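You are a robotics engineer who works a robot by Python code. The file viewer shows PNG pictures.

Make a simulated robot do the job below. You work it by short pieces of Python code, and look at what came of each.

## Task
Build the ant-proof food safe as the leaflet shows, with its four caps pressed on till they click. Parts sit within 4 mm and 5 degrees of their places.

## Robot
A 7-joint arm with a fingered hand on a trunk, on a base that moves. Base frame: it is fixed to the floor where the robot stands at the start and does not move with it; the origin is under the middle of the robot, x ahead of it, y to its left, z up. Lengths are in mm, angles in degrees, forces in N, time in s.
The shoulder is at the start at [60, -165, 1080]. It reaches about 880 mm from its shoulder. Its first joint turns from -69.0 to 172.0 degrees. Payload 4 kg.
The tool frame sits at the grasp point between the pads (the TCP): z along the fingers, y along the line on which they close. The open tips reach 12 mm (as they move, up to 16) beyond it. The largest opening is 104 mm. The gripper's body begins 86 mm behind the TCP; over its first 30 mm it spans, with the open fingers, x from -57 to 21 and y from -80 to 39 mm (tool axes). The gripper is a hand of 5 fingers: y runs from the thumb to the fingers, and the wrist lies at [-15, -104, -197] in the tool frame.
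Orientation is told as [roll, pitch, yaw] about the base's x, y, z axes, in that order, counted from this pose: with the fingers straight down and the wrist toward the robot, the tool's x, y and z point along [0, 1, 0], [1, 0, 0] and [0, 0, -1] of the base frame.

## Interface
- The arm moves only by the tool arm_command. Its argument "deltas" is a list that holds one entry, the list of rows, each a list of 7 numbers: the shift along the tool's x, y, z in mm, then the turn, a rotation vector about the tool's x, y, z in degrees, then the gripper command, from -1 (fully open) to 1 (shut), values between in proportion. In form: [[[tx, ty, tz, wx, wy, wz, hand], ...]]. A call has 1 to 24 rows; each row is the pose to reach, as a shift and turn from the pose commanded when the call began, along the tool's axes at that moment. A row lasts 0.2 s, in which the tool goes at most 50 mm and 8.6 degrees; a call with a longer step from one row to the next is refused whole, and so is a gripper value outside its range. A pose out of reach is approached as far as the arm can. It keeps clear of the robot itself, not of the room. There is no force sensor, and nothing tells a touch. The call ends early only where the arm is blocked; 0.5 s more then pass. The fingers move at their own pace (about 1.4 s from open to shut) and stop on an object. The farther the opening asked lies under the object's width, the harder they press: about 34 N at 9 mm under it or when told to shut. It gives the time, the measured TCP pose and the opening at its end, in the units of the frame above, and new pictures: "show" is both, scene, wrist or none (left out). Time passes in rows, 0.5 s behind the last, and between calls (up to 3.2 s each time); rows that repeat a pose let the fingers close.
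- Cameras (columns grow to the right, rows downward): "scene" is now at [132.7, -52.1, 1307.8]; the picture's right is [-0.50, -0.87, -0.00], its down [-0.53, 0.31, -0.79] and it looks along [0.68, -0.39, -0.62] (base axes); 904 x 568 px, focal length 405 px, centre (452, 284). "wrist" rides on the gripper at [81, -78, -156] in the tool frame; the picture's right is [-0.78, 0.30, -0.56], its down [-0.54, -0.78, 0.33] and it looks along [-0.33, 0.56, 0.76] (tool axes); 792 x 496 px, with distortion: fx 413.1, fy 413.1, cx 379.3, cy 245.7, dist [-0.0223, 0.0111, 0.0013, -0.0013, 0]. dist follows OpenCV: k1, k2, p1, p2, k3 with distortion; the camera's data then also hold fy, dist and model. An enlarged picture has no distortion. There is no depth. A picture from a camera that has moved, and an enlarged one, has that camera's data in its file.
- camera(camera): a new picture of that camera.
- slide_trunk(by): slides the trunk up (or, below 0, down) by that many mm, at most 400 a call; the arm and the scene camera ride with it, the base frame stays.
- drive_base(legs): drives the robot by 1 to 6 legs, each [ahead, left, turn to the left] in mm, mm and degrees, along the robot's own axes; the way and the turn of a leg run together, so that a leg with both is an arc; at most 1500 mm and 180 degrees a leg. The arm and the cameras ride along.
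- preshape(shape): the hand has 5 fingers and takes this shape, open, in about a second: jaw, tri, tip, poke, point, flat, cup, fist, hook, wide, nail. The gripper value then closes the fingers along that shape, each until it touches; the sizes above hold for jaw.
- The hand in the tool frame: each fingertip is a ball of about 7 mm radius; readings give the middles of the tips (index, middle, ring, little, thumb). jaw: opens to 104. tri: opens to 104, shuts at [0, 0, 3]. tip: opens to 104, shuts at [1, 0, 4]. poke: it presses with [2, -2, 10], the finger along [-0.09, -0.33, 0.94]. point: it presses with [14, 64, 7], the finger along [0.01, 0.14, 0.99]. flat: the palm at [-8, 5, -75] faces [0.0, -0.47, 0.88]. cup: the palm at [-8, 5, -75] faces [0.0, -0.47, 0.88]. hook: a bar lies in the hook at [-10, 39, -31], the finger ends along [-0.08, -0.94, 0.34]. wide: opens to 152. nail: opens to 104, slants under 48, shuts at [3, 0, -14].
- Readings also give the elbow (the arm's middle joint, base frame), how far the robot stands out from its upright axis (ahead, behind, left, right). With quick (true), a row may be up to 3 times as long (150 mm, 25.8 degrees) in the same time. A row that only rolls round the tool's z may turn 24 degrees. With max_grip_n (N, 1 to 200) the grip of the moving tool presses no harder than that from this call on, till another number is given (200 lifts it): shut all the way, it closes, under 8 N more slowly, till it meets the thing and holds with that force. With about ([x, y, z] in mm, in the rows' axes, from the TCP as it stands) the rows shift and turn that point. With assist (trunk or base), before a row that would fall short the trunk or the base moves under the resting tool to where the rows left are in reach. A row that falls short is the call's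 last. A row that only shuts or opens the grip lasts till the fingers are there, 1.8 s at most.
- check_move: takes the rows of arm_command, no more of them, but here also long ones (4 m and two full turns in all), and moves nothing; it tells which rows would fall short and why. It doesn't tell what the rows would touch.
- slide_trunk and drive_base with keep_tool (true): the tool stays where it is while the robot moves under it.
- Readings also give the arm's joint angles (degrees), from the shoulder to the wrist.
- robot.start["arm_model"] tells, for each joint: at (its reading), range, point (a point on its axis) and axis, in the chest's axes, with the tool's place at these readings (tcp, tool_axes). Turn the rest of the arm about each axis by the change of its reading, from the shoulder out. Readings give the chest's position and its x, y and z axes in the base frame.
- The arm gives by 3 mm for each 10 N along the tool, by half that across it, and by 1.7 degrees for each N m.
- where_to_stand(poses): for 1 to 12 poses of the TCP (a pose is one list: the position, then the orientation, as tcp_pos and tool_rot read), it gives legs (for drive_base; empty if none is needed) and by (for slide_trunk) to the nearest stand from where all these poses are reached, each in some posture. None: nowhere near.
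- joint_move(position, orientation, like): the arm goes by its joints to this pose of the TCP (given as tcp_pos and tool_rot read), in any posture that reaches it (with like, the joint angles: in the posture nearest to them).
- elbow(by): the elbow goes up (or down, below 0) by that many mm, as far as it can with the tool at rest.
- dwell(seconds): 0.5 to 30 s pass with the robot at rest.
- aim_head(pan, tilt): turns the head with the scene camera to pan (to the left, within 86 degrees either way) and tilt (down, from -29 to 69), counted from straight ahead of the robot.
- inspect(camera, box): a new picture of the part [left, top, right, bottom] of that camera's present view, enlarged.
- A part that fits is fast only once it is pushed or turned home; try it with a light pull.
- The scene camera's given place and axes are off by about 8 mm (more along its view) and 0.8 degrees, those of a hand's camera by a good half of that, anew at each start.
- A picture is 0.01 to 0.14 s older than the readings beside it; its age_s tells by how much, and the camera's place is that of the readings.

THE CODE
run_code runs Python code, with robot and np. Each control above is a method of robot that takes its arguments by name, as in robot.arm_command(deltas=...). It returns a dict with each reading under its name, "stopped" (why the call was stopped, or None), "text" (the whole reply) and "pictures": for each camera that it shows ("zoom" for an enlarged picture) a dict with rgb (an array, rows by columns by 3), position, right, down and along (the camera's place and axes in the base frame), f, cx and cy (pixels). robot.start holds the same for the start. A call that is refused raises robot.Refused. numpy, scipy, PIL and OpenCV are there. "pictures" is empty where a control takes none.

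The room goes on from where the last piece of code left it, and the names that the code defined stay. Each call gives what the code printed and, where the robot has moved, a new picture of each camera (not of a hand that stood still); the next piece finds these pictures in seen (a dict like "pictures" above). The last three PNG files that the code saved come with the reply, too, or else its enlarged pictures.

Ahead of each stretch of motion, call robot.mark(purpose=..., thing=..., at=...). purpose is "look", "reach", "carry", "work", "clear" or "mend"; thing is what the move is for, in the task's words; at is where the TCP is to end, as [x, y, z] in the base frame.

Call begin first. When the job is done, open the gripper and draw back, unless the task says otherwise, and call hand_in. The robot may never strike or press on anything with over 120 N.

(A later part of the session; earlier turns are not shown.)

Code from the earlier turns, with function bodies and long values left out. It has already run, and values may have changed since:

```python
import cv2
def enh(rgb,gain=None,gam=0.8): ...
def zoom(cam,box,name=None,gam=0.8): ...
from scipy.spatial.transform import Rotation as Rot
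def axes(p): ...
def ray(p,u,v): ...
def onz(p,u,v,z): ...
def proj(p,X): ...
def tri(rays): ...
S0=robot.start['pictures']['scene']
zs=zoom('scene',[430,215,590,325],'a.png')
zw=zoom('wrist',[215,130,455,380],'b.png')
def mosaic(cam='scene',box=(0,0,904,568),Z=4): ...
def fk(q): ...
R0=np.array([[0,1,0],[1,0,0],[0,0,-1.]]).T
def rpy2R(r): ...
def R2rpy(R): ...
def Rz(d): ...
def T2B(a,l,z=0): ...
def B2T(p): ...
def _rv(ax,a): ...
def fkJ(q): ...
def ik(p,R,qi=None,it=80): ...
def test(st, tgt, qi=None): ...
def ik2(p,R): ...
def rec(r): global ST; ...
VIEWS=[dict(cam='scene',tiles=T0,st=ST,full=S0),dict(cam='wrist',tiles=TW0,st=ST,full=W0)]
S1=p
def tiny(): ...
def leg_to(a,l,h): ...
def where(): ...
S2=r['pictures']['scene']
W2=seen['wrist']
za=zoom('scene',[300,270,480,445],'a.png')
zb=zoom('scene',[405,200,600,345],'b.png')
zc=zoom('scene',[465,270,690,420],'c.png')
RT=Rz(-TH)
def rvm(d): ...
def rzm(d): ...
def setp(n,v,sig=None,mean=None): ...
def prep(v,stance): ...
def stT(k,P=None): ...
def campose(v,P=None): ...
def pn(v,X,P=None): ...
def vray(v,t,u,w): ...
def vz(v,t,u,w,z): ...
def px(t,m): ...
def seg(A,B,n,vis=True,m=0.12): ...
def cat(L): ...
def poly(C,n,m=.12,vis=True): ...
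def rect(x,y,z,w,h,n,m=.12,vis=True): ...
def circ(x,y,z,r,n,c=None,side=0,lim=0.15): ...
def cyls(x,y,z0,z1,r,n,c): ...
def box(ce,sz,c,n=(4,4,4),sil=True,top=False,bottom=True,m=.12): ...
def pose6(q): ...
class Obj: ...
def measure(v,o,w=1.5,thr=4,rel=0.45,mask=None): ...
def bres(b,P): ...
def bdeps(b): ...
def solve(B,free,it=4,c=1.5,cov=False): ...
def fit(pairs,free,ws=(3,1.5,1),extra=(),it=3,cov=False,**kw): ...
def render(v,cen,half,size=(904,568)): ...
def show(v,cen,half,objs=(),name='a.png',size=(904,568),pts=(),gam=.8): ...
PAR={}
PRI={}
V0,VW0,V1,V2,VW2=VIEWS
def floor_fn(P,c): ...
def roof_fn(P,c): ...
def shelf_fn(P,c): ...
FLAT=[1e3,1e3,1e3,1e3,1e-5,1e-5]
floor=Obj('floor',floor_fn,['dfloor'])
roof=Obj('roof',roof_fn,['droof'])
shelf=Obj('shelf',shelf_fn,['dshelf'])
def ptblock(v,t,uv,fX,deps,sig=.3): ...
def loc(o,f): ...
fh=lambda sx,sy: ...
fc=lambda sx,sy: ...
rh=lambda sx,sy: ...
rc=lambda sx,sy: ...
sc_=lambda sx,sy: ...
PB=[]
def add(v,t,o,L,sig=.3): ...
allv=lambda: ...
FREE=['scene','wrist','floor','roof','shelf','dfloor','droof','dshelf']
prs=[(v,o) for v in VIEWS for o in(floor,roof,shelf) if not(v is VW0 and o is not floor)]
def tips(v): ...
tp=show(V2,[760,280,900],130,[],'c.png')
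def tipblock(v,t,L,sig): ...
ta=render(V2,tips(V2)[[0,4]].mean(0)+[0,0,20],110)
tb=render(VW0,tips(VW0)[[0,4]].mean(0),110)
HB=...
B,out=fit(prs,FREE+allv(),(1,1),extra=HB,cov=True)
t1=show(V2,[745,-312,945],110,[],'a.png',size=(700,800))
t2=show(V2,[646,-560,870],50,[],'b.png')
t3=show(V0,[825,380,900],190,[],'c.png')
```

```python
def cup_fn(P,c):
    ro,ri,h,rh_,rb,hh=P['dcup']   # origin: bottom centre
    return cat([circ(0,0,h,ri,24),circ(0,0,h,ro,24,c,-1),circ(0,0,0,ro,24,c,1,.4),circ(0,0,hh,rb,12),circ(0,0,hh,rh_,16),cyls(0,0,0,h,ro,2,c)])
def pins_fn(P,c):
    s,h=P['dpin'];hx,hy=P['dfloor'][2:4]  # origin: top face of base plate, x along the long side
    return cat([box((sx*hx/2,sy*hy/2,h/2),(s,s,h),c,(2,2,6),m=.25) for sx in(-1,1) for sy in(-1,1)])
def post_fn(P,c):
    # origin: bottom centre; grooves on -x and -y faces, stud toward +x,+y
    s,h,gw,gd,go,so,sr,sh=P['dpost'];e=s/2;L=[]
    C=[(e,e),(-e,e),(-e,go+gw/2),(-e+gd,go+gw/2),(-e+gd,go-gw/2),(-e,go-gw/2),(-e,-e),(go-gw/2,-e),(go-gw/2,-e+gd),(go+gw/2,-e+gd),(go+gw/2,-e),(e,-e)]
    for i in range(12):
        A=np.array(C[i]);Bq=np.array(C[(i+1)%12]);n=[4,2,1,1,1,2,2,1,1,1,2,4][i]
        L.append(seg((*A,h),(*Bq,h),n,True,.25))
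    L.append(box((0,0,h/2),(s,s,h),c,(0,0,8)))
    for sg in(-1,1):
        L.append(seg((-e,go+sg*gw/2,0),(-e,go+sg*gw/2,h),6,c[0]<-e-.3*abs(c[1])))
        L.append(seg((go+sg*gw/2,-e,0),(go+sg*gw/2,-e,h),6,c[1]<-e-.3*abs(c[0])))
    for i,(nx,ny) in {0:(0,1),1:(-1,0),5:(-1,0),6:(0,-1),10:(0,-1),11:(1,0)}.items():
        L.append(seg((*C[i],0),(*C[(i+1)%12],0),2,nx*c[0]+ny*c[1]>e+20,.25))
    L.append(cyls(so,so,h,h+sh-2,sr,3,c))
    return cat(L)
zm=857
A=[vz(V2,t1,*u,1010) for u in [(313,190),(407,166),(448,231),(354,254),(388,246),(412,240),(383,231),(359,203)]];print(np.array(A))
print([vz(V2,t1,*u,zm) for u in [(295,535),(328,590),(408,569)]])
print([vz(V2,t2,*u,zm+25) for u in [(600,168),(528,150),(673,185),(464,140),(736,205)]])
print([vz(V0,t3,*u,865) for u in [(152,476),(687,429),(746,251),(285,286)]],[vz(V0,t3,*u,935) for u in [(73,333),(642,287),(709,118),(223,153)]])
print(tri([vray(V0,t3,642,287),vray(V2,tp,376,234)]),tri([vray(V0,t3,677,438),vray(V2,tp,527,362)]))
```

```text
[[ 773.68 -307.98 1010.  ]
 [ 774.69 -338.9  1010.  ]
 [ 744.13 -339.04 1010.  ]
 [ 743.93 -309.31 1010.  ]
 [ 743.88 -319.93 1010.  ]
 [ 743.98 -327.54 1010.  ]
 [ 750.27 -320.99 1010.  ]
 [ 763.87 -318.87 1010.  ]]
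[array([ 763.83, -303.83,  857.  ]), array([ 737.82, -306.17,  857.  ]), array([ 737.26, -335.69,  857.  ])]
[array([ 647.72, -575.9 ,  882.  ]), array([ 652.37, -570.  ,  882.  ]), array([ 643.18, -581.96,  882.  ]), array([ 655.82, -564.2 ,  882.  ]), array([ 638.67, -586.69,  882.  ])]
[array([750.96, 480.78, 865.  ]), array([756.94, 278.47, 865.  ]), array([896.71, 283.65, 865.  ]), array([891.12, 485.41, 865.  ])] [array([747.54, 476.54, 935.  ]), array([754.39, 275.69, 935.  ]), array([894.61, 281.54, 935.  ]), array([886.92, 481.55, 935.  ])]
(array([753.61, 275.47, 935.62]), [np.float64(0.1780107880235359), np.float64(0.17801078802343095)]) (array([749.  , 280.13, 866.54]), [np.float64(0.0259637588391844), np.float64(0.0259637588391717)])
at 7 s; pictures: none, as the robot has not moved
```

```python
setp('dcup',[32,29,16,13,7,25],5);setp('dpin',[10,70],5);setp('dpost',[30,158,7.5,7,0,5.5,4,16],[3,20,2,2,2,2,2,1e-5])
CUPS=[];
def circpose(n,x,y,z): setp(n,[x,y,z,0,0,0],[1e3,1e3,1e3,1e-5,1e-5,1e-5])
for i,uv in enumerate([(650,326),(603,286),(555,245),(523,199)]):
    X=vz(V2,S2,*uv,zm+25);circpose('cup%d'%(i+1),X[0],X[1],zm);CUPS.append(Obj('cup%d'%(i+1),cup_fn,['dcup']))
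PAR['cup1'][:2]=[647.7,-575.9]
setp('base',[823,379,866,92,0,0],FLAT);pins=Obj('base',pins_fn,['dpin','dfloor'])
setp('post1',[752,-321,857,0,0,0],FLAT);post1=Obj('post1',post_fn,['dpost'])
def pp(f): return f
PB2=[]
pt=lambda sx,sy,k:(lambda P:[[sx*P['dfloor'][2]/2,sy*P['dfloor'][3]/2,k*P['dpin'][1]]])
PB=[]
add(V0,t3,pins,[(pt(1,1,1),(73,333)),(pt(-1,1,1),(642,287)),(pt(-1,-1,1),(709,118)),(pt(1,-1,1),(223,153)),(pt(1,1,0),(154,477)),(pt(-1,1,0),(687,431))],.5)
add(V2,tp,pins,[(pt(-1,1,1),(376,234))],.5)
pc=lambda sx,sy,k:(lambda P:[[sx*P['dpost'][0]/2,sy*P['dpost'][0]/2,k*P['dpost'][1]]])
add(V2,t1,post1,[(pc(1,1,1),(313,190)),(pc(1,-1,1),(407,166)),(pc(-1,-1,1),(448,231)),(pc(-1,1,1),(354,254)),(pc(-1,1,0),(328,590)),(pc(-1,-1,0),(408,569))])
add(V0,zs,post1,[(pc(-1,1,0),(795,268)),(pc(-1,-1,0),(871,262))])
print(solve(PB,['base','dpin','post1','dpost'],6,c=5));print(PAR['base'],PAR['dpin'],PAR['post1'],PAR['dpost'])
sv=[V0,V1,V2]
B,out=fit([(V2,c) for c in CUPS],[c.name for c in CUPS]+['dcup'],(2,1.5,1));print(out,PAR['dcup'])
prs2=prs+[(v,o) for v in (V0,V2) for o in CUPS+[pins,post1]]+[(V1,pins),(V1,CUPS[0]),(VW2,post1),(VW2,CUPS[1]),(VW2,CUPS[2])]
FREE+=['base','dpin','post1','dpost','dcup']+[c.name for c in CUPS]
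B,out=fit(prs2,FREE+allv(),(1.2,.8),extra=HB,cov=True)
for k in FREE+['s0']: print(k,PAR[k],out['sd'][k])
print(out['n'],out['med'],out['inl'],[bres(b,PAR) for b in HB])
show(V2,[745,-312,945],110,[post1],'a.png',size=(700,800))
show(V2,[700,-560,870],130,CUPS,'b.png')
show(V0,[825,380,900],190,[pins],'c.png');
```

```text
{'n': 30, 'med': 0.27, 'inl': 1.0}
[820.63 379.01 867.07  92.09   0.     0.  ] [10.  67.9] [ 752.21 -320.55  857.34    0.97    0.      0.  ] [ 29.8  159.58   7.5    7.     0.     5.5    4.    16.  ]
{'n': 283, 'med': 0.75, 'inl': 0.7} [32.69 29.4  13.87 13.49  7.28 24.51]
scene [  0.36   0.54   0.11  -7.33   5.   -14.99   0.08] [0.04 0.09 0.1  1.   0.57 0.91 0.08]
wrist [ 0.12  0.06 -0.07 -2.26 -1.55 12.42 -0.23] [0.09 0.07 0.11 0.61 0.52 1.14 0.13]
floor [ 762.93 -153.83  863.79   -0.06    0.      0.  ] [1.26 0.62 1.52 0.13 0.   0.  ]
roof [ 907.04 -382.9   864.23   -0.19    0.      0.  ] [1.44 0.9  1.53 0.13 0.   0.  ]
shelf [ 654.1  -398.01  862.2    93.48    0.      0.  ] [0.94 0.75 1.52 0.13 0.   0.  ]
dfloor [249.87 189.83 199.9  139.87  11.62] [0.63 0.48 0.51 0.36 0.06]
droof [249.74 190.58 209.83 150.79  10.18 183.74 -70.28   8.68] [0.66 0.49 0.57 0.4  0.1  0.67 0.19 0.12]
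dshelf [189.44 106.65] [0.47 0.27]
base [820.93 377.53 866.92  92.09   0.     0.  ] [2.17 1.6  1.53 0.13 0.   0.  ]
dpin [ 9.33 68.88] [0.04 0.19]
post1 [ 753.03 -320.43  857.77    1.16    0.      0.  ] [1.11 0.66 1.54 0.23 0.   0.  ]
dpost [ 29.87 159.88   6.72   5.86  -0.03   4.93   3.94  16.  ] [0.09 0.42 0.08 0.13 0.06 0.06 0.07 0.  ]
dcup [32.74 29.4  14.   13.46  7.26 24.64] [0.09 0.08 0.11 0.05 0.05 0.13]
cup1 [ 637.65 -558.92  878.14    0.      0.      0.  ] [1.   1.06 1.5  0.   0.   0.  ]
cup2 [ 740.38 -540.78  877.36    0.      0.      0.  ] [1.14 1.03 1.51 0.   0.   0.  ]
cup3 [ 884.62 -530.63  858.52    0.      0.      0.  ] [1.43 1.14 1.56 0.   0.   0.  ]
cup4 [1039.97 -533.63  865.25    0.      0.      0.  ] [1.87 1.38 1.59 0.   0.   0.  ]
s0 [0.51 0.4  0.03] [0.75 0.81 0.05]
1737 0.38 0.87 [array([ 0.87,  0.82, -0.63, -0.61,  0.21, -0.27, -1.45,  1.9 ]), array([-1.15,  1.02,  0.01, -1.24,  0.32,  0.55])]
at 7 s; pictures: a.png, b.png, c.png
```

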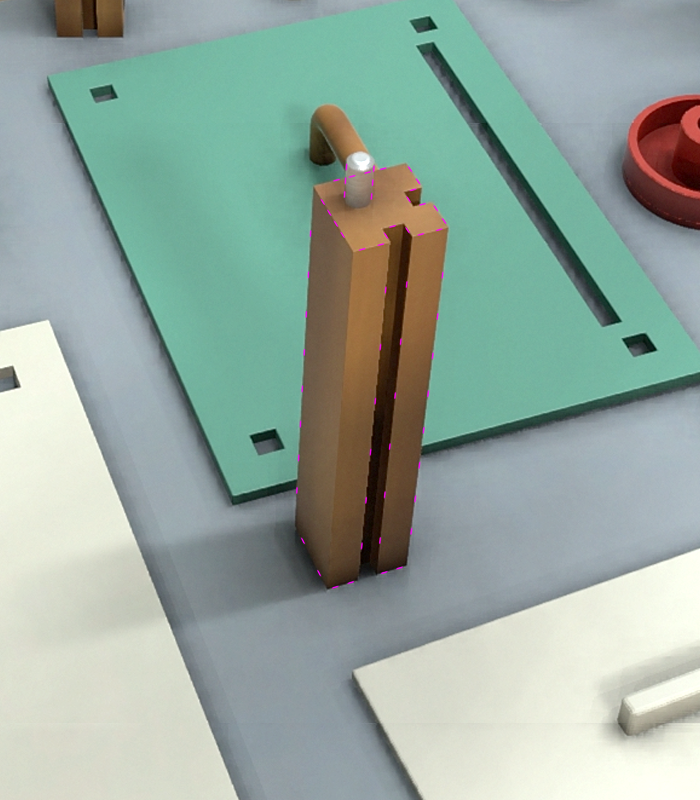

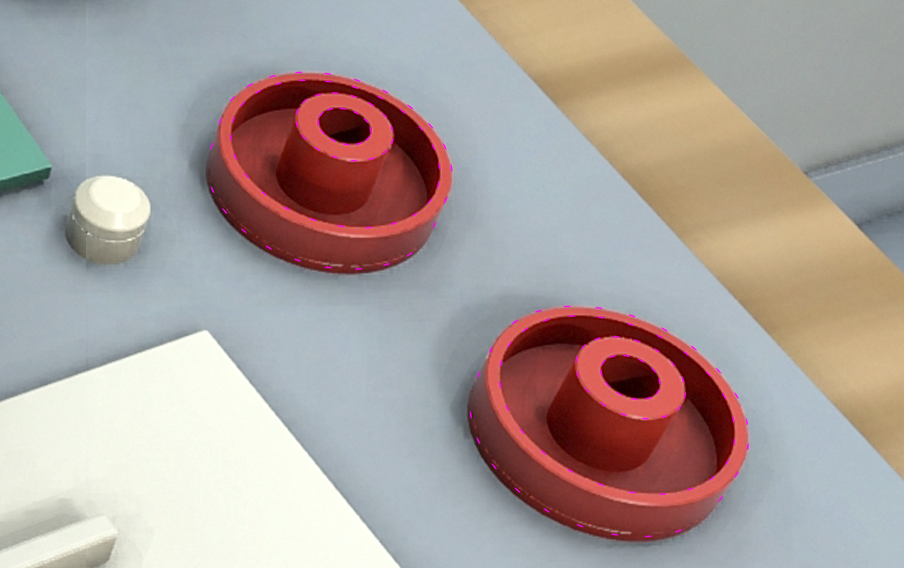

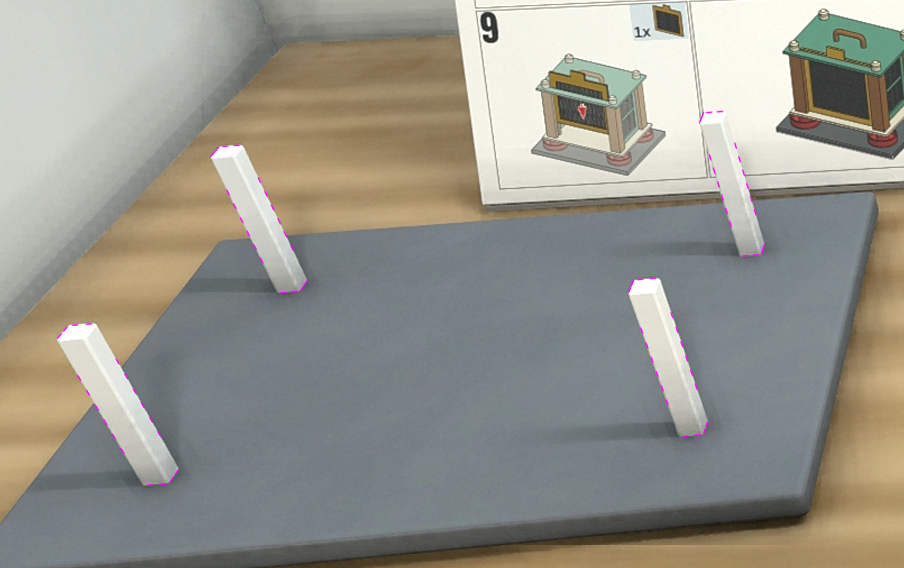

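```python
zm=857.8
def onmat(n,x,y,yaw=None): setp(n,[x,y,zm,yaw or 0,0,0],[1e3,1e3,1e-5,1e-5 if yaw is None else 1e3,1e-5,1e-5])
setp('dcup',[34,30.5,16,14,7.5,26],5)
for i,uv in enumerate([(650,326),(603,286),(555,245),(523,199)]):
    n='cup%d'%(i+1);o,_,_=campose(V2)[1],0,0;X=PAR[n][:3]+[0,0,24.6];X=o+(X-o)*(zm+26-o[2])/(X[2]-o[2]);onmat(n,X[0],X[1])
cn=[c.name for c in CUPS]
B,out=fit([(V2,c) for c in CUPS[:3]],cn+['dcup'],(2,1.5,1));print(out,PAR['dcup'])
cp=[(v,o) for v in (V0,V2) for o in CUPS]+[(V1,CUPS[0]),(VW2,CUPS[1]),(VW2,CUPS[2])]
B,out=fit(cp,cn+['dcup'],(1.5,1,.7));print(out,PAR['dcup'],[PAR[n][:3] for n in cn])
ta=show(V2,[960,-570,930],170,CUPS,'a.png')
tb=show(VW2,[740,-540,870],90,CUPS,'b.png')
tc=show(V2,[1060,-320,930],150,CUPS,'c.png')
```

```text
{'n': 228, 'med': 0.32, 'inl': 1.0} [33.64 30.29 17.04 13.95  7.45 27.98]
{'n': 829, 'med': 0.51, 'inl': 0.96} [33.8  30.28 16.58 13.95  7.4  27.51] [array([ 646.85, -573.56,  857.8 ]), array([ 752.72, -554.4 ,  857.8 ]), array([ 886.34, -532.84,  857.8 ]), array([1050.26, -539.7 ,  857.8 ])]
at 7 s; pictures: a.png, b.png, c.png
```

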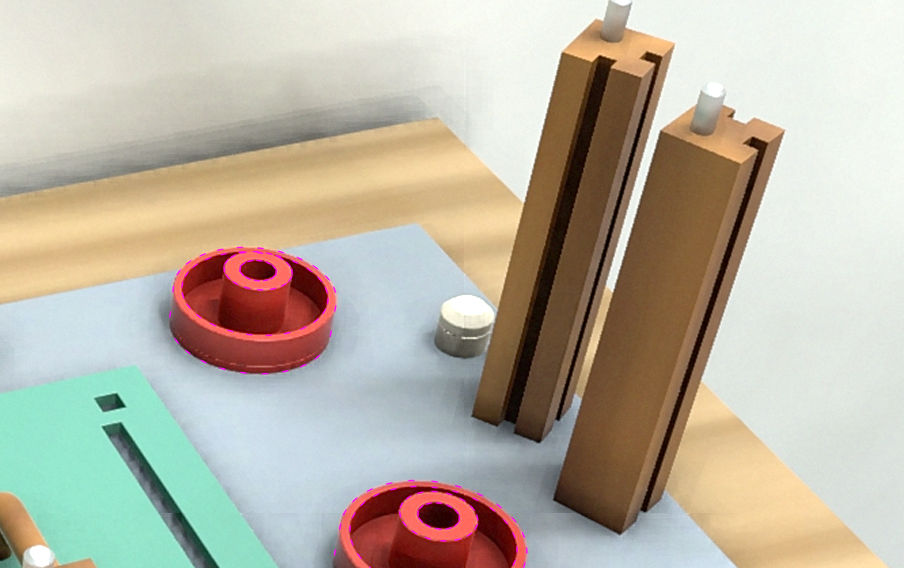

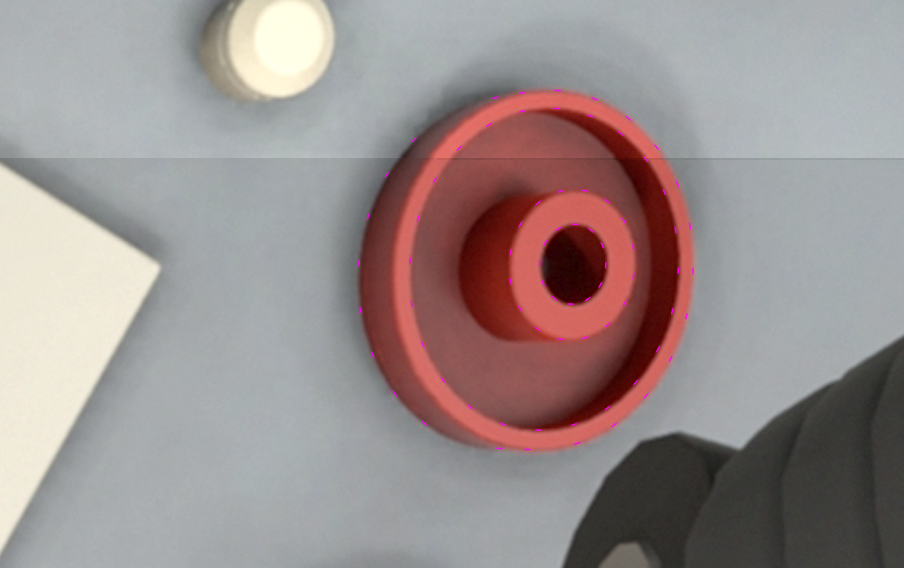

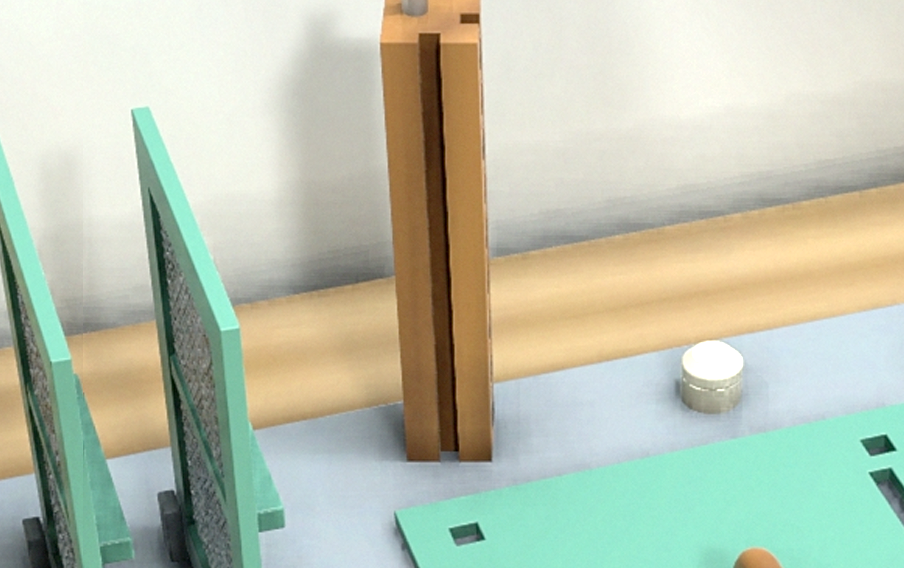

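```python
lib=r'''
from scipy.spatial.transform import Slerp
def YR(yaw,roll=0,pitch=0):
    """tool axes in the table frame; roll about tool y, pitch about tool x"""
    return rzm(yaw)@R0@rvm([pitch,roll,0])
def tool(st=None,k=None):
    st=st or ST;Rs,ts=stT(STANCE if k is None else k)
    return Rs@RT@np.array(st['tcp_pos'])+ts,Rs@RT@rpy2R(st['tool_rot'])
def W2B_(p):
    Rs,ts=stT(STANCE);return (RT.T@Rs.T@(np.array(p,float)-ts)).round(1).tolist()
def mark(purpose,thing,p): robot.mark(purpose=purpose,thing=thing,at=W2B_(p))
def g_of(gap): return float(np.clip(1-gap/GMAX*2,-1,1))
def plan(wps,p0,R_0,g0,acc=450.):
    """wps: dicts p,R,g,v (mm/s on the way there),b (corner radius)"""
    P=[np.array(p0,float)];Rs=[R_0];G=[g0];V=[];Bl=[0]
    for w in wps:
        P.append(np.array(w.get('p',P[-1]),float));Rs.append(w.get('R',Rs[-1]));G.append(w.get('g',G[-1]));V.append(w.get('v',220));Bl.append(w.get('b',0))
    n=len(V);ang=[np.degrees(np.linalg.norm(Rot.from_matrix(Rs[i].T@Rs[i+1]).as_rotvec())) for i in range(n)]
    L=[max(np.linalg.norm(P[i+1]-P[i]),ang[i]*5.9,1e-3) for i in range(n)];S=np.r_[0,np.cumsum(L)]
    sl=Slerp(S,Rot.from_matrix(np.array(Rs)));s=np.linspace(0,S[-1],1500)
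    X=np.stack([np.interp(s,S,np.array(P)[:,k]) for k in range(3)],1)
    for i in range(1,n):
        b=min(Bl[i],L[i-1]*.5,L[i]*.5)
        if b>0:
            A=P[i]+(P[i-1]-P[i])*b/L[i-1];C=P[i]+(P[i+1]-P[i])*b/L[i];m=abs(s-S[i])<b;u=((s[m]-S[i]+b)/(2*b))[:,None]
            X[m]=(1-u)**2*A+2*u*(1-u)*P[i]+u*u*C
    v=np.array(V,float)[np.clip(np.searchsorted(S,s)-1,0,n-1)];ds=s[1]-s[0];v[0]=min(v[0],30);v[-1]=min(v[-1],8)
    for i in range(1,len(s)): v[i]=min(v[i],np.sqrt(v[i-1]**2+2*acc*ds))
    for i in range(len(s)-2,-1,-1): v[i]=min(v[i],np.sqrt(v[i+1]**2+2*acc*.7*ds))
    t=np.r_[0,np.cumsum(ds*2/(v[1:]+v[:-1]))];N=max(1,int(np.ceil(t[-1]/.2)));ts=np.linspace(0,t[-1],N+1)[1:]
    ss=np.clip(np.interp(ts,t,s),0,S[-1])
    return [(np.array([np.interp(x,s,X[:,k]) for k in range(3)]),sl(x).as_matrix(),float(np.interp(x,S,G))) for x in ss]
def rows_of(poses,p0,R_0):
    return [[*(R_0.T@(p-p0)).round(3).tolist(),*np.degrees(Rot.from_matrix(R_0.T@R).as_rotvec()).round(3).tolist(),round(g,4)] for p,R,g in poses]
def go(wps,frm=None,dry=False,extra=0,chk=True,**kw):
    """frm None: start from the measured pose (free air); 'cmd': from the pose last commanded"""
    global G_,CMD
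    p0,R_0=CMD if frm=='cmd' else tool()
    ps=plan(wps,p0,R_0,G_);ps+=[ps[-1]]*extra
    if dry or chk:
        sub=ps if len(ps)<=24 else [ps[int(round(i))] for i in np.linspace(0,len(ps)-1,24)]
        c=robot.check_move(deltas=[rows_of(sub,p0,R_0)])
        if dry: print(len(ps),c['text']);return
        if 'short' in c['text'] and not c['text'].lower().startswith(OKTXT): print('CHECK:',c['text']);raise RuntimeError('short')
    k=int(np.ceil(len(ps)/24));n=int(np.ceil(len(ps)/k))
    for i in range(0,len(ps),n):
        ch=ps[i:i+n];r=rec(robot.arm_command(deltas=[rows_of(ch,p0,R_0)],**kw));p0,R_0,G_=ch[-1];CMD=(p0,R_0)
        if r['stopped']: print('STOPPED',r['stopped'],r['text']);break
    p,R=tool();print('t %.1f'%ST['time'],'tcp',p,'err',p-p0,'rot err',np.degrees(Rot.from_matrix(R@R_0.T).as_rotvec()),'gap',ST['finger_gap'],'q',np.round(ST['joint angles']).astype(int).tolist(),'elb z',ST['elbow'][2])
    return r
def grip(g,n=1,**kw):
    global G_
    r=rec(robot.arm_command(deltas=[[[0,0,0,0,0,0,g]]*n],**kw));G_=g
    print('gap',ST['finger_gap'],'tips',ST['fingertips'],'tcp',tool()[0],r['stopped']);return r
def snap(cam,targets=(),Z=5,half=None):
    """new view; enlarged tiles round the given world points"""
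    r=rec(robot.camera(camera=cam)) if False else robot.camera(camera=cam)
    full=r['pictures'][cam];W,H=(904,568) if cam=='scene' else (792,496)
    v=dict(cam=cam,tiles=[full],st=ST,full=full);VIEWS.append(v);prep(v,STANCE)
    if cam=='wrist':
        K=np.array([[full['f'],0,full['cx']-.5],[0,full['fy'],full['cy']-.5],[0,0,1]])
        v['tiles']=[dict(full,rgb=cv2.undistort(full['rgb'],K,np.array(full['dist'])),dist=None)]
    more(v,targets,Z);return v
def more(v,targets,Z=5):
    full=v['full'];W,H=(904,568) if v['cam']=='scene' else (792,496)
    for X in targets:
        X=np.atleast_2d(np.array(X,float));u=px(full,pn(v,X));tw,th=W/Z,H/Z
        lo=np.clip(u.min(0)-6,0,[W,H]);hi=np.clip(u.max(0)+6,0,[W,H])
        if (hi-lo).min()<=0: continue
        nx=int(np.ceil((hi[0]-lo[0])/(tw-10)));ny=int(np.ceil((hi[1]-lo[1])/(th-10)))
        for i in range(nx):
            for j in range(ny):
                cx=(lo[0]+hi[0])/2+(i-(nx-1)/2)*(tw-10);cy=(lo[1]+hi[1])/2+(j-(ny-1)/2)*(th-10)
                x0=int(np.clip(cx-tw/2,0,W-tw));y0=int(np.clip(cy-th/2,0,H-th))
                v['tiles'].append(robot.inspect(camera=v['cam'],box=[x0,y0,x0+int(tw),y0+int(th)])['pictures']['zoom'])
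def bb(c,h):
    h=np.ones(3)*h;return np.array(c,float)+np.array([[i,j,k] for i in(-1,1) for j in(-1,1) for k in(-1,1)])*h
'''
open('lib2.py','w').write(lib);exec(lib)
STANCE=1;G_=-1;GMAX=104.;OKTXT='zzz'
c1=PAR['cup1'][:3].copy()
wps=[dict(p=c1+[0,0,150],R=YR(0),g=g_of(84),b=70),dict(p=c1+[0,0,62],v=150)]
go(wps,dry=True)
```

```text
13 every row is in reach
fingertips at the last pose, as now bent (base frame): [[420.0, -799.0, 919.0], [415.0, -815.0, 918.0], [408.0, -831.0, 922.0], [400.0, -844.0, 941.0], [311.0, -758.0, 920.0]]
at 7 s; pictures: scene, wrist
```

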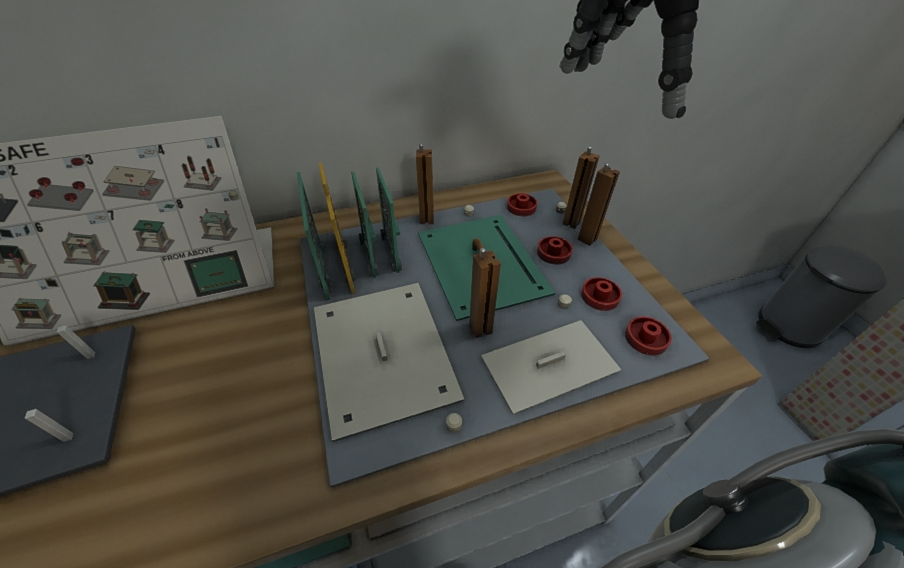

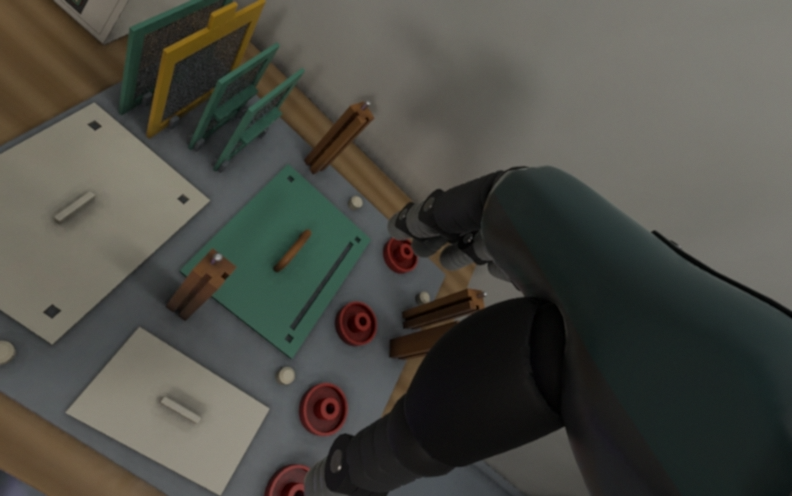

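```python
OKTXT='every row is in reach'
mark('reach','first cup',c1+[0,0,17])
r=rec(robot.preshape(shape='tri'));print(ST['fingertips'],ST['finger_gap'])
go(wps)
print(ST['fingertips'])
p,R=tool()
V3=snap('scene',[bb(c1+[0,0,40],[80,60,70]),bb(PAR['shelf'][:3],[60,100,0]),bb(PAR['floor'][:3],[130,100,0]),bb(PAR['cup2'][:3],35)],4)
VW3=snap('wrist',[bb(c1+[0,0,30],[60,40,40]),bb(PAR['shelf'][:3],[60,100,0]),bb(PAR['roof'][:3],[130,100,0]),bb(PAR['cup2'][:3],35),bb(PAR['post1'][:3]+[0,0,80],[15,15,80])],2.5)
ta=show(V3,c1+[0,0,50],130,CUPS+[shelf],'a.png',pts=tips(V3))
tb=show(VW3,c1+[0,0,50],170,CUPS+[shelf,roof,post1],'b.png',pts=tips(VW3))
```

```text
[[7.8, 57.7, 3.1], [-9.6, 59.0, 4.0], [-25.2, -7.2, -52.8], [-35.5, -8.5, -56.0], [0.2, -59.1, 2.8]] 102.2
t 11.4 tcp [ 646.03 -571.17  921.  ] err [-0.81  2.4   1.2 ] rot err [ 0.3 -0.1  0.4] gap 86.7 q [59, 120, -85, 118, 85, -27, 13] elb z 1260.8
[[9.1, 47.5, 6.4], [-8.9, 49.6, 4.0], [-25.3, -7.5, -54.8], [-35.9, -8.3, -61.9], [0.2, -50.1, 3.2]]
at 11 s; pictures: scene, wrist, a.png, b.png
```

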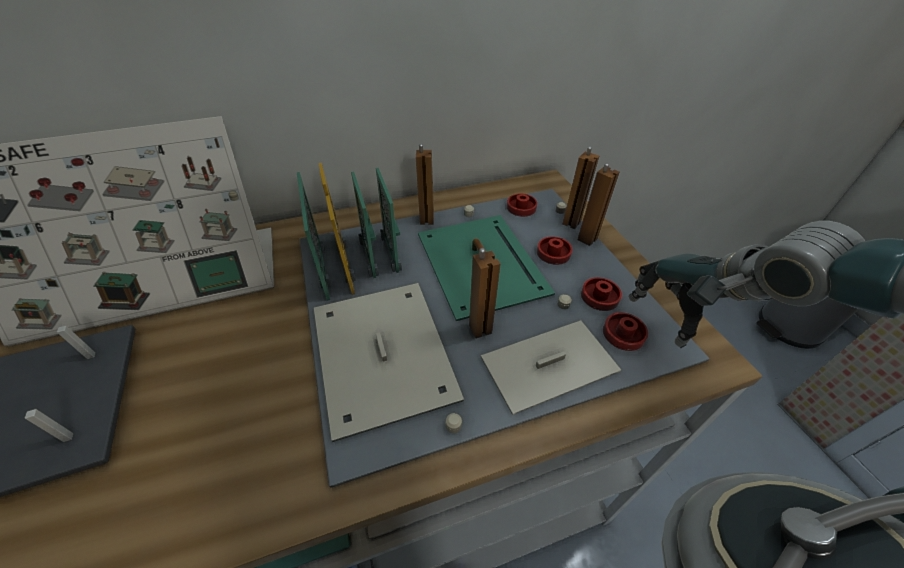

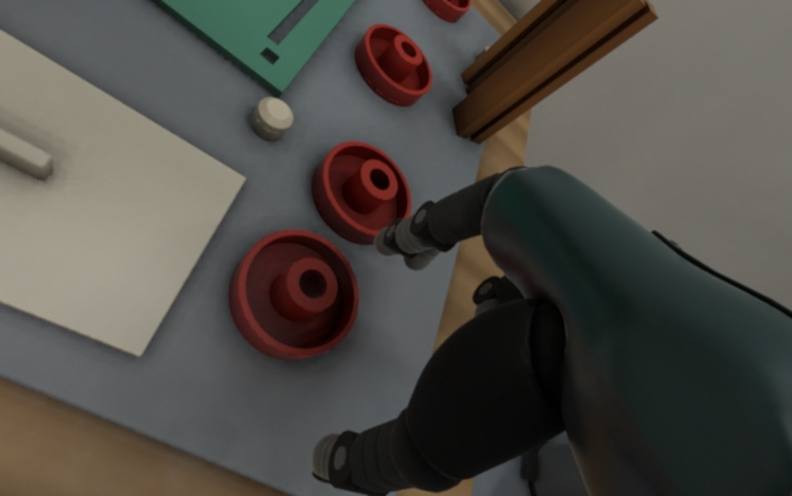

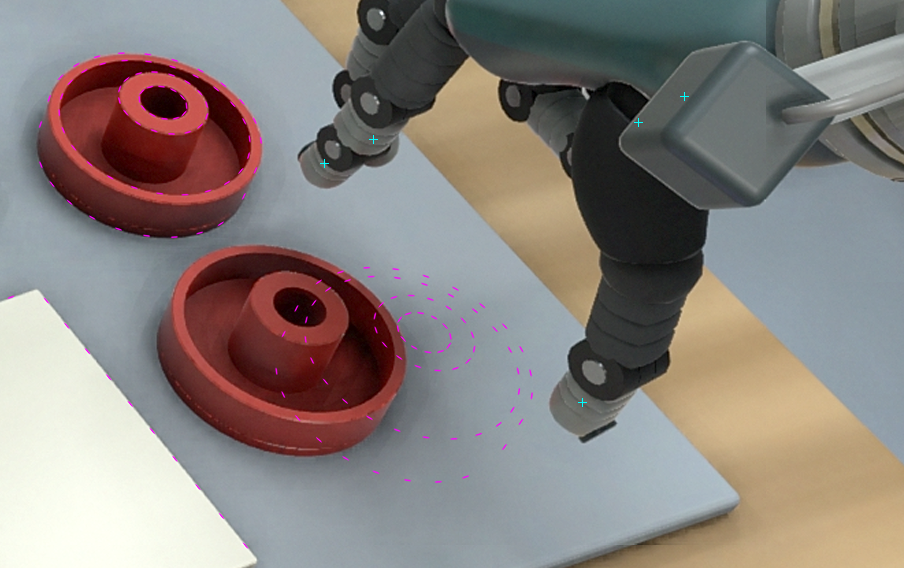

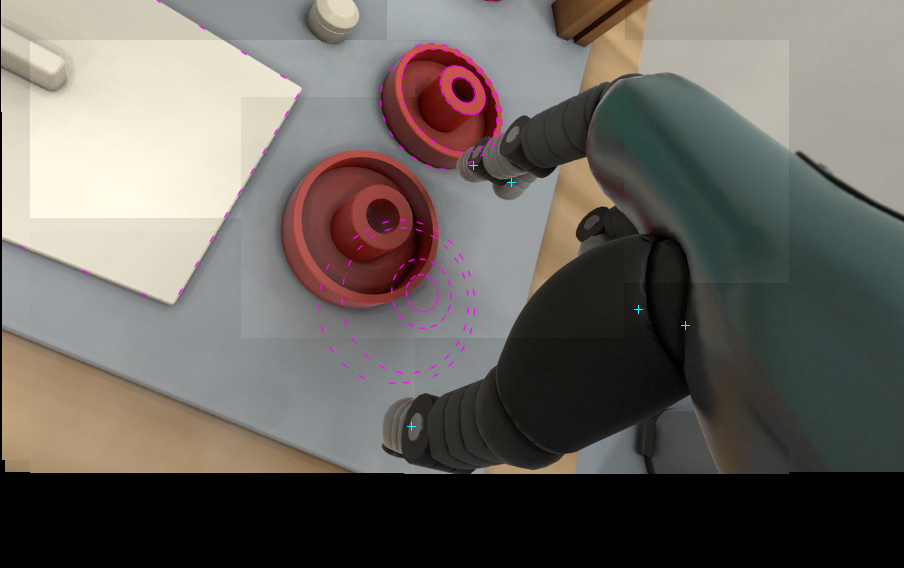

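```python
r=robot.camera(camera='wrist');print(r['text'],r.keys())
for v in (VW0,VW2,VW3):
    print(v['tR'].T@(v['p']-v['tp']),np.degrees(Rot.from_matrix(v['tR'].T@v['R']).as_rotvec()))
print(r['pictures']['wrist']['position'],VW3['full']['position'],ST)
# keep the old place of cup1 for the old views
PAR['cup1old']=PAR['cup1'].copy();PRI['cup1old']=PRI['cup1'];CUP1OLD=Obj('cup1old',cup_fn,['dcup'])
X=vz(V3,ta,299,307,zm+27.5);print(X,vz(VW3,tb,382,216,zm+27.5));onmat('cup1',X[0],X[1])
tiny()
```

```text
taken dict_keys(['stopped', 'text', 'taken', 'pictures'])
[  79.77  -77.41 -155.87] [-38.5   38.78 143.51]
[  80.38  -76.11 -158.1 ] [-38.41  38.49 143.54]
[  81.78  -76.77 -156.01] [-38.76  38.54 143.68]
[ 325.6 -676.7 1077.3] [ 325.6 -676.7 1077.3] {'stopped': None, 'time': 11.4, 'tcp_pos': [364.7, -781.4, 921.0], 'tool_rot': [0.3, -0.1, -23.1], 'finger_gap': 86.7, 'shape': 'tri', 'fingertips': [[9.1, 47.5, 6.4], [-8.9, 49.6, 4.0], [-25.3, -7.5, -54.8], [-35.9, -8.3, -61.9], [0.2, -50.1, 3.2]], 'joint angles': [58.6, 120.4, -84.7, 117.9, 85.0, -26.6, 13.2], 'elbow': [-3.0, -649.8, 1260.8], "joints allow a turn about the tool's z of": [0.0, 0.0], 'trunk travel left (down, up)': [-675.0, 235.0], 'robot x, y, heading': [176.9, -213.2, -14.0], 'stands out': [393.0, 240.0, 240.0, 574.0], 'chest position': [175.3, -216.1, 1180.2], 'chest axes': [[0.9708, -0.24, -0.0001], [0.24, 0.9708, 0.0041], [-0.0009, -0.004, 1.0]], 'head pan, tilt': [-28.0, 46.0]}
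[ 666.67 -544.49  885.3 ] [ 666.93 -544.25  885.3 ]
at 11 s; pictures: t.png
```

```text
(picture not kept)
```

```python
for n in cn+['cup1old']: PRI[n][1][2]=1e3
setp('post4',[893,-612,zm,-90,0,0],FLAT);setp('post3',[955,-605,zm,-80,0,0],FLAT);setp('post2',[1070,-313,zm,0,0,0],FLAT)
post2,post3,post4=[Obj('post%d'%i,post_fn,['dpost']) for i in(2,3,4)]
ta=render(V2,[960,-570,930],170);tc=render(V2,[1060,-320,930],150)
PB=[]
add(V2,ta,post4,[(pc(1,1,1),(660,131)),(pc(1,-1,1),(741,162)),(pc(-1,-1,1),(784,129)),(pc(1,1,0),(554,498)),(pc(1,-1,0),(621,534))])
add(V2,ta,post3,[(pc(1,1,1),(596,20)),(pc(-1,1,1),(562,53)),(pc(-1,-1,1),(641,77)),(pc(1,-1,1),(674,44)),(pc(-1,1,0),(472,416)),(pc(-1,-1,0),(541,442))])
add(V2,tc,post2,[(pc(-1,1,1),(381,42)),(pc(-1,-1,1),(478,42)),(pc(-1,1,0),(406,461)),(pc(-1,-1,0),(492,461))])
for n in('post2','post3','post4'): PRI[n][1][2]=1e-5
PAR['post4'][3]=180
print(solve(PB,['post2','post3','post4'],10,c=10),PAR['post2'],PAR['post3'],PAR['post4'])
show(V2,[960,-570,940],170,[post3,post4],'a.png');show(VW3,[900,-600,940],150,[post3,post4],'b.png');
```

```text
{'n': 30, 'med': 0.74, 'inl': 0.83} [1073.82 -321.09  857.8   -18.64    0.      0.  ] [ 960.58 -617.75  857.8   -54.98    0.      0.  ] [ 901.91 -618.53  857.8   211.62    0.      0.  ]
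at 11 s; pictures: a.png, b.png
```

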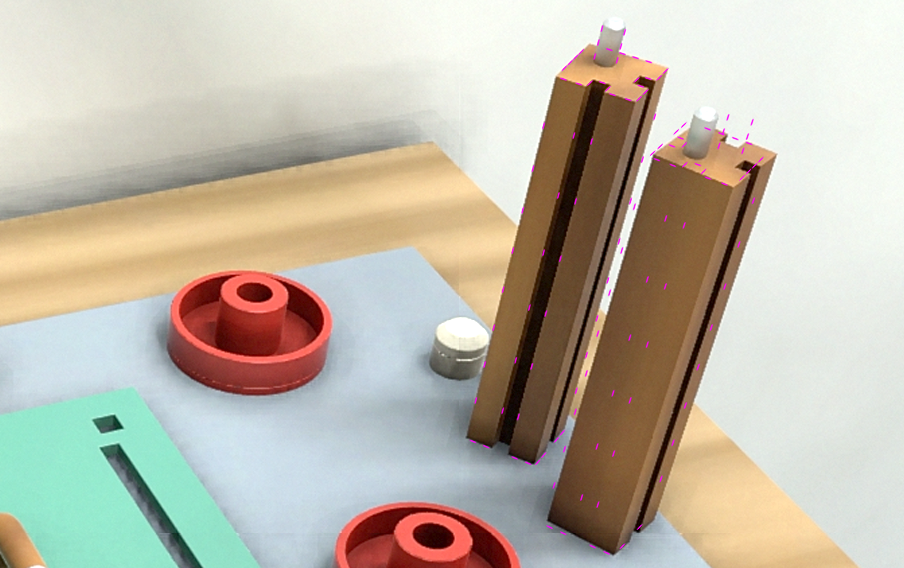

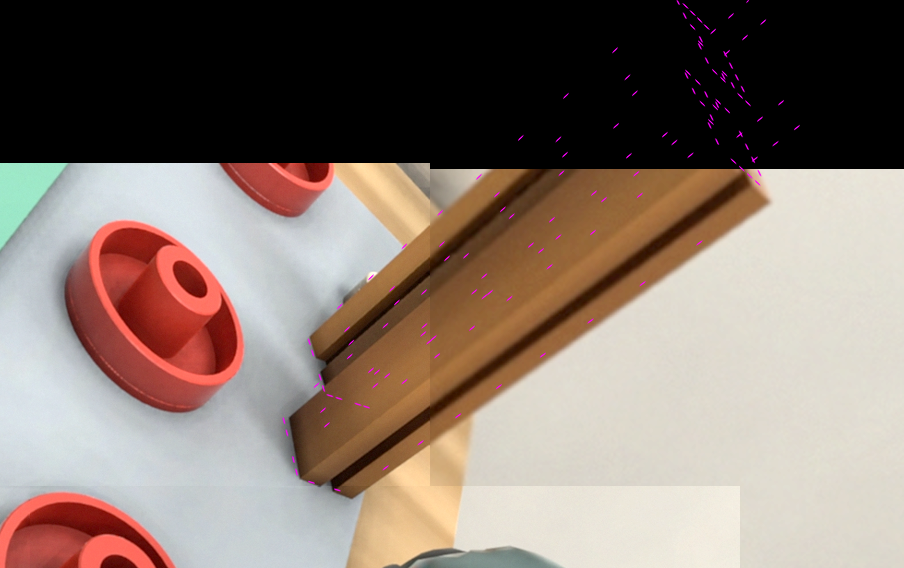

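```python
PB=[]
add(V2,ta,post4,[(pc(1,1,1),(660,131)),(pc(-1,1,1),(741,162)),(pc(-1,-1,1),(784,129)),(pc(1,1,0),(554,498)),(pc(-1,1,0),(621,534))])
PAR['post4'][3]=30
print(solve(PB,['post4'],10,c=10),PAR['post4'])
for n in('post2','post3','post4'): PRI[n][1][2]=1e3
POSTS=[post1,post2,post3,post4]
prs3=prs+[(v,o) for v in (V0,V2) for o in CUPS[1:]+[CUP1OLD,pins]+POSTS]+[(V1,pins),(V1,CUP1OLD),(VW2,CUPS[1]),(VW2,CUPS[2])]+[(VW2,o) for o in POSTS[:3]]
prs3+=[(V3,o) for o in CUPS[:2]+[floor,shelf,post1]]+[(VW3,o) for o in CUPS[:3]+[roof,shelf,post4]]
FREE+=['cup1old','post2','post3','post4']
ta3=render(V3,c1+[0,0,50],130);tb3=render(VW3,c1+[0,0,50],170)
B,out=fit(prs3,FREE+allv(),(2,1,.7),extra=HB,cov=True)
for k in FREE+allv(): print(k,PAR[k],out['sd'][k])
print(out['n'],out['med'],out['inl'],[bres(b,PAR) for b in HB])
show(V3,tool()[0],80,CUPS+[shelf],'a.png',pts=tips(V3))
show(VW3,tool()[0],100,CUPS+[shelf,roof,post1],'b.png',pts=tips(VW3));
```

```text
{'n': 10, 'med': 0.42, 'inl': 1.0} [ 901.69 -620.75  857.8    27.36    0.      0.  ]
scene [  0.39   0.58   0.09  -7.72   5.2  -14.47  -0.03] [0.03 0.07 0.07 0.74 0.46 0.85 0.06]
wrist [ 0.12  0.12 -0.07 -2.64 -1.44 11.2  -0.05] [0.06 0.05 0.08 0.51 0.43 1.01 0.09]
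floor [ 762.7  -153.97  864.15   -0.08    0.      0.  ] [0.94 0.57 0.89 0.09 0.   0.  ]
roof [ 906.32 -382.73  865.29   -0.27    0.      0.  ] [0.94 0.72 0.88 0.1  0.   0.  ]
shelf [ 653.86 -398.07  862.69   93.49    0.      0.  ] [0.75 0.59 0.88 0.1  0.   0.  ]
dfloor [249.82 189.79 199.89 139.87  11.64] [0.31 0.24 0.25 0.18 0.05]
droof [249.44 190.37 209.18 150.58  10.13 183.25 -70.32   8.67] [0.34 0.25 0.31 0.21 0.08 0.42 0.1  0.09]
dshelf [189.53 106.59] [0.23 0.14]
base [821.04 377.41 866.73  92.1    0.     0.  ] [1.58 0.94 0.9  0.1  0.   0.  ]
dpin [ 9.33 68.88] [0.03 0.12]
post1 [ 752.64 -320.41  858.38    1.28    0.      0.  ] [0.83 0.58 0.9  0.16 0.   0.  ]
dpost [ 29.81 159.72   6.68   5.84   0.02   4.97   3.97  16.  ] [0.05 0.21 0.05 0.08 0.03 0.04 0.04 0.  ]
dcup [33.7  30.31 17.01 13.95  7.49 27.92] [0.05 0.04 0.05 0.03 0.02 0.06]
cup1 [ 666.39 -544.13  858.33    0.      0.      0.  ] [0.78 0.68 0.89 0.   0.   0.  ]
cup2 [ 752.42 -554.47  857.93    0.      0.      0.  ] [0.83 0.71 0.89 0.   0.   0.  ]
cup3 [ 886.26 -533.15  857.77    0.      0.      0.  ] [0.92 0.79 0.9  0.   0.   0.  ]
cup4 [1050.43 -540.23  857.86    0.      0.      0.  ] [1.15 0.99 0.94 0.   0.   0.  ]
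cup1old [ 646.68 -573.71  857.94    0.      0.      0.  ] [0.78 0.71 0.89 0.   0.   0.  ]
post2 [1073.56 -321.1   858.32  -18.69    0.      0.  ] [1.11 0.89 0.91 0.19 0.   0.  ]
post3 [ 961.33 -618.6   858.02  -54.9     0.      0.  ] [1.04 0.93 0.92 0.2  0.   0.  ]
post4 [ 901.66 -621.19  858.03   27.25    0.      0.  ] [0.99 0.87 0.91 0.23 0.   0.  ]
v0 [ 0.01  0.02  0.01 -0.01  0.12 -0.31] [0.03 0.04 0.03 0.24 0.24 0.21]
v1 [ 0.01  0.02 -0.02  0.16 -0.1   0.  ] [0.05 0.04 0.05 0.27 0.27 0.26]
v2 [ 0.01 -0.02  0.02 -0.   -0.09  0.13] [0.03 0.04 0.04 0.25 0.26 0.24]
v3 [-0.02 -0.   -0.01  0.04  0.02  0.  ] [0.03 0.03 0.03 0.22 0.22 0.19]
v4 [ 0.01 -0.06  0.02 -0.12  0.1   0.01] [0.04 0.04 0.04 0.24 0.25 0.26]
v5 [ 0.   -0.   -0.02 -0.05 -0.03  0.15] [0.03 0.03 0.03 0.23 0.23 0.2 ]
v6 [-0.02  0.05 -0.   -0.07 -0.02  0.03] [0.04 0.04 0.04 0.24 0.26 0.28]
s0 [0.59 0.16 0.04] [0.52 0.54 0.04]
s1 [0. 0. 0.] [0. 0. 0.]
3155 0.24 0.96 [array([ 0.88,  0.95, -0.64, -0.47,  0.18, -0.11, -1.43,  1.96]), array([-0.91,  0.98,  0.17, -1.33,  0.4 ,  0.42])]
at 11 s; pictures: a.png, b.png
```

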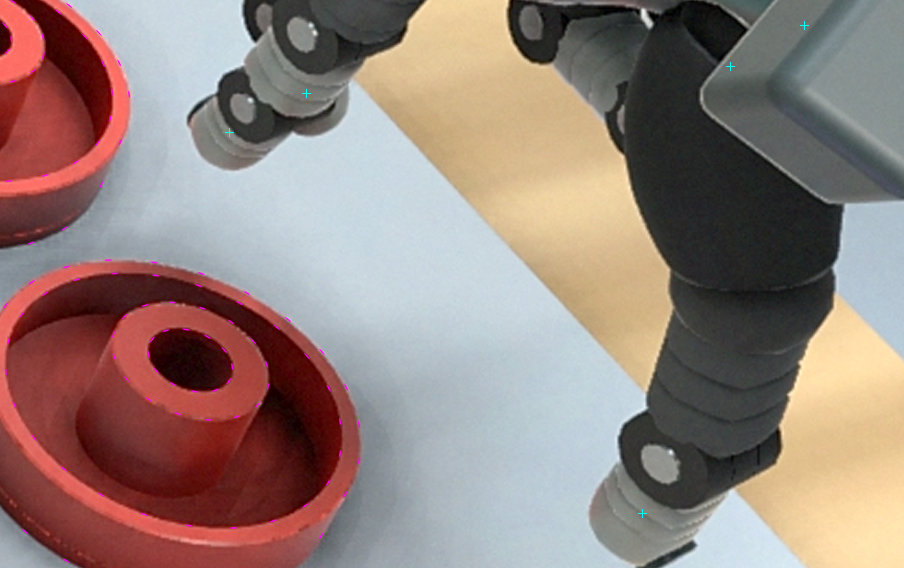

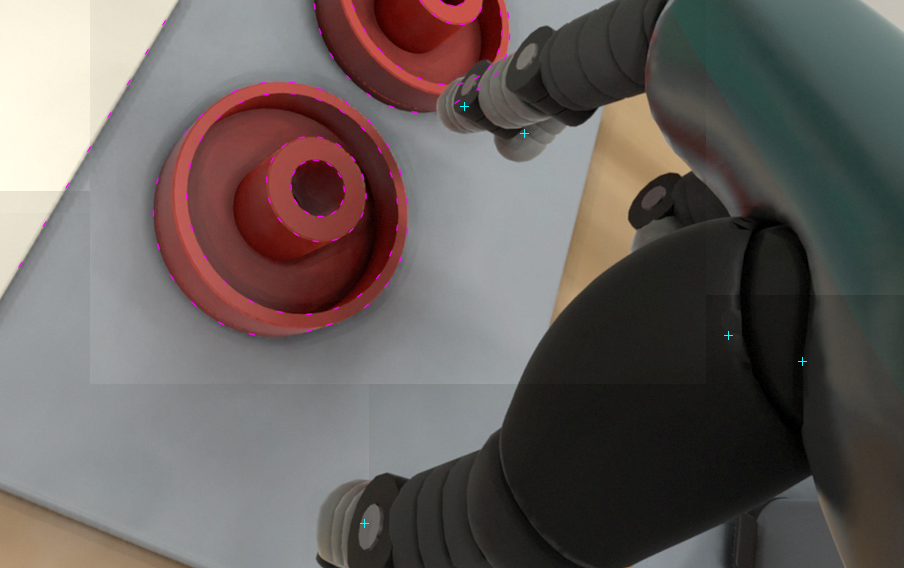

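```python
import copy
sv_=copy.deepcopy((PAR,PRI))
for v in (VW0,VW2,VW3): PRI['v%d'%v['id']]=(np.zeros(6),np.array([.4,.4,.4,2,2,2.]))
PRI['wrist']=(PAR['wrist'].copy(),np.ones(7)*1e-5)
out=solve(B+HB,FREE+allv(),3,cov=True)
for v in (VW0,VW2,VW3):
    n='v%d'%v['id'];R,p,k=campose(v);Rs,ts=stT(v['stance'])
    print(PAR[n],out['sd'][n],'| cam in read tool',(Rs@v['tR']).T@(p-Rs@v['tp']-ts),np.degrees(Rot.from_matrix((Rs@v['tR']).T@R).as_rotvec()))
PAR.update(sv_[0]);PRI.update(sv_[1]);tiny()
```

```text
[-0.02 -0.07  0.02  0.66 -0.43 -0.03] [0.1  0.09 0.1  0.62 0.63 0.84] | cam in read tool [  78.6   -70.31 -146.91] [-38.54  38.89 143.4 ]
[-0.01 -0.05  0.05 -0.67  0.16  0.08] [0.07 0.05 0.09 0.68 0.5  0.71] | cam in read tool [  79.89  -69.83 -148.09] [-38.46  38.63 143.46]
[-0.04  0.08  0.02 -0.71 -0.01 -0.12] [0.07 0.05 0.09 0.63 0.6  1.09] | cam in read tool [  81.44  -70.47 -146.2 ] [-39.    38.67 143.56]
at 11 s; pictures: t.png
```

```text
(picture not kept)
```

```python
lib=r'''
def sense():
    global WC
    c=robot.camera(camera='wrist')['pictures']['wrist'];WC=(RT@axes(c),RT@np.array(c['position']))
    tR=RT@rpy2R(ST['tool_rot']);tp=RT@np.array(ST['tcp_pos'])
    HE.append(np.r_[tR.T@(WC[1]-tp),np.degrees(Rot.from_matrix(tR.T@WC[0]).as_rotvec())])
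def tool_rep():
    R=WC[0]@rvm(HEC[3:]).T;return WC[1]-R@HEC[:3],R
def tool():
    Rs,ts=stT(STANCE);p,R=tool_rep();return Rs@p+ts,Rs@R
_rec0=globals().get('_rec0',rec)
def rec(r):
    _rec0(r);sense();return r
_snap0=snap
def snap(cam,targets=(),Z=5):
    v=_snap0(cam,targets,Z);v['tp'],v['tR']=tool_rep();return v
def vtool(v,P=None):
    Rs,ts=stT(v['stance'],P);return Rs@v['tp']+ts,Rs@v['tR']
'''
open('lib3.py','w').write(lib);exec(lib)
HE=[np.r_[v['tR'].T@(v['p']-v['tp']),np.degrees(Rot.from_matrix(v['tR'].T@v['R']).as_rotvec())] for v in (VW0,VW2,VW3)]
HEC=np.r_[81,-77.6,-156.3,np.mean(HE,0)[3:]]
sense();print(tool()[0],R2rpy(tool()[1]))
c1=PAR['cup1'][:3].copy();zm=858.0
go([dict(p=c1+[0,0,48],R=YR(42),g=g_of(84),b=12,v=200),dict(p=c1+[0,0,16.5],v=60)])
print(ST['fingertips'],HE[-1])
v=snap('scene',[bb(c1+[0,0,20],[60,60,30])],5)
show(v,c1+[0,0,20],70,CUPS,'a.png',pts=tips(v));
```

```text
[ 646.63 -570.88  920.86] [ 0.2  -0.1   0.24]
t 14.1 tcp [ 666.31 -545.32  876.6 ] err [-0.09 -1.19  1.77] rot err [-0.07 -0.05 -0.04] gap 86.7 q [74, 108, -98, 102, 125, -42, -61] elb z 1201.0
[[7.1, 47.9, 6.3], [-8.9, 49.6, 4.0], [-25.3, -7.5, -54.8], [-35.9, -8.3, -61.9], [0.2, -50.1, 3.2]] [  81.55  -76.73 -156.33  -38.64   38.42  143.59]
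at 14 s; pictures: scene, wrist, a.png
```

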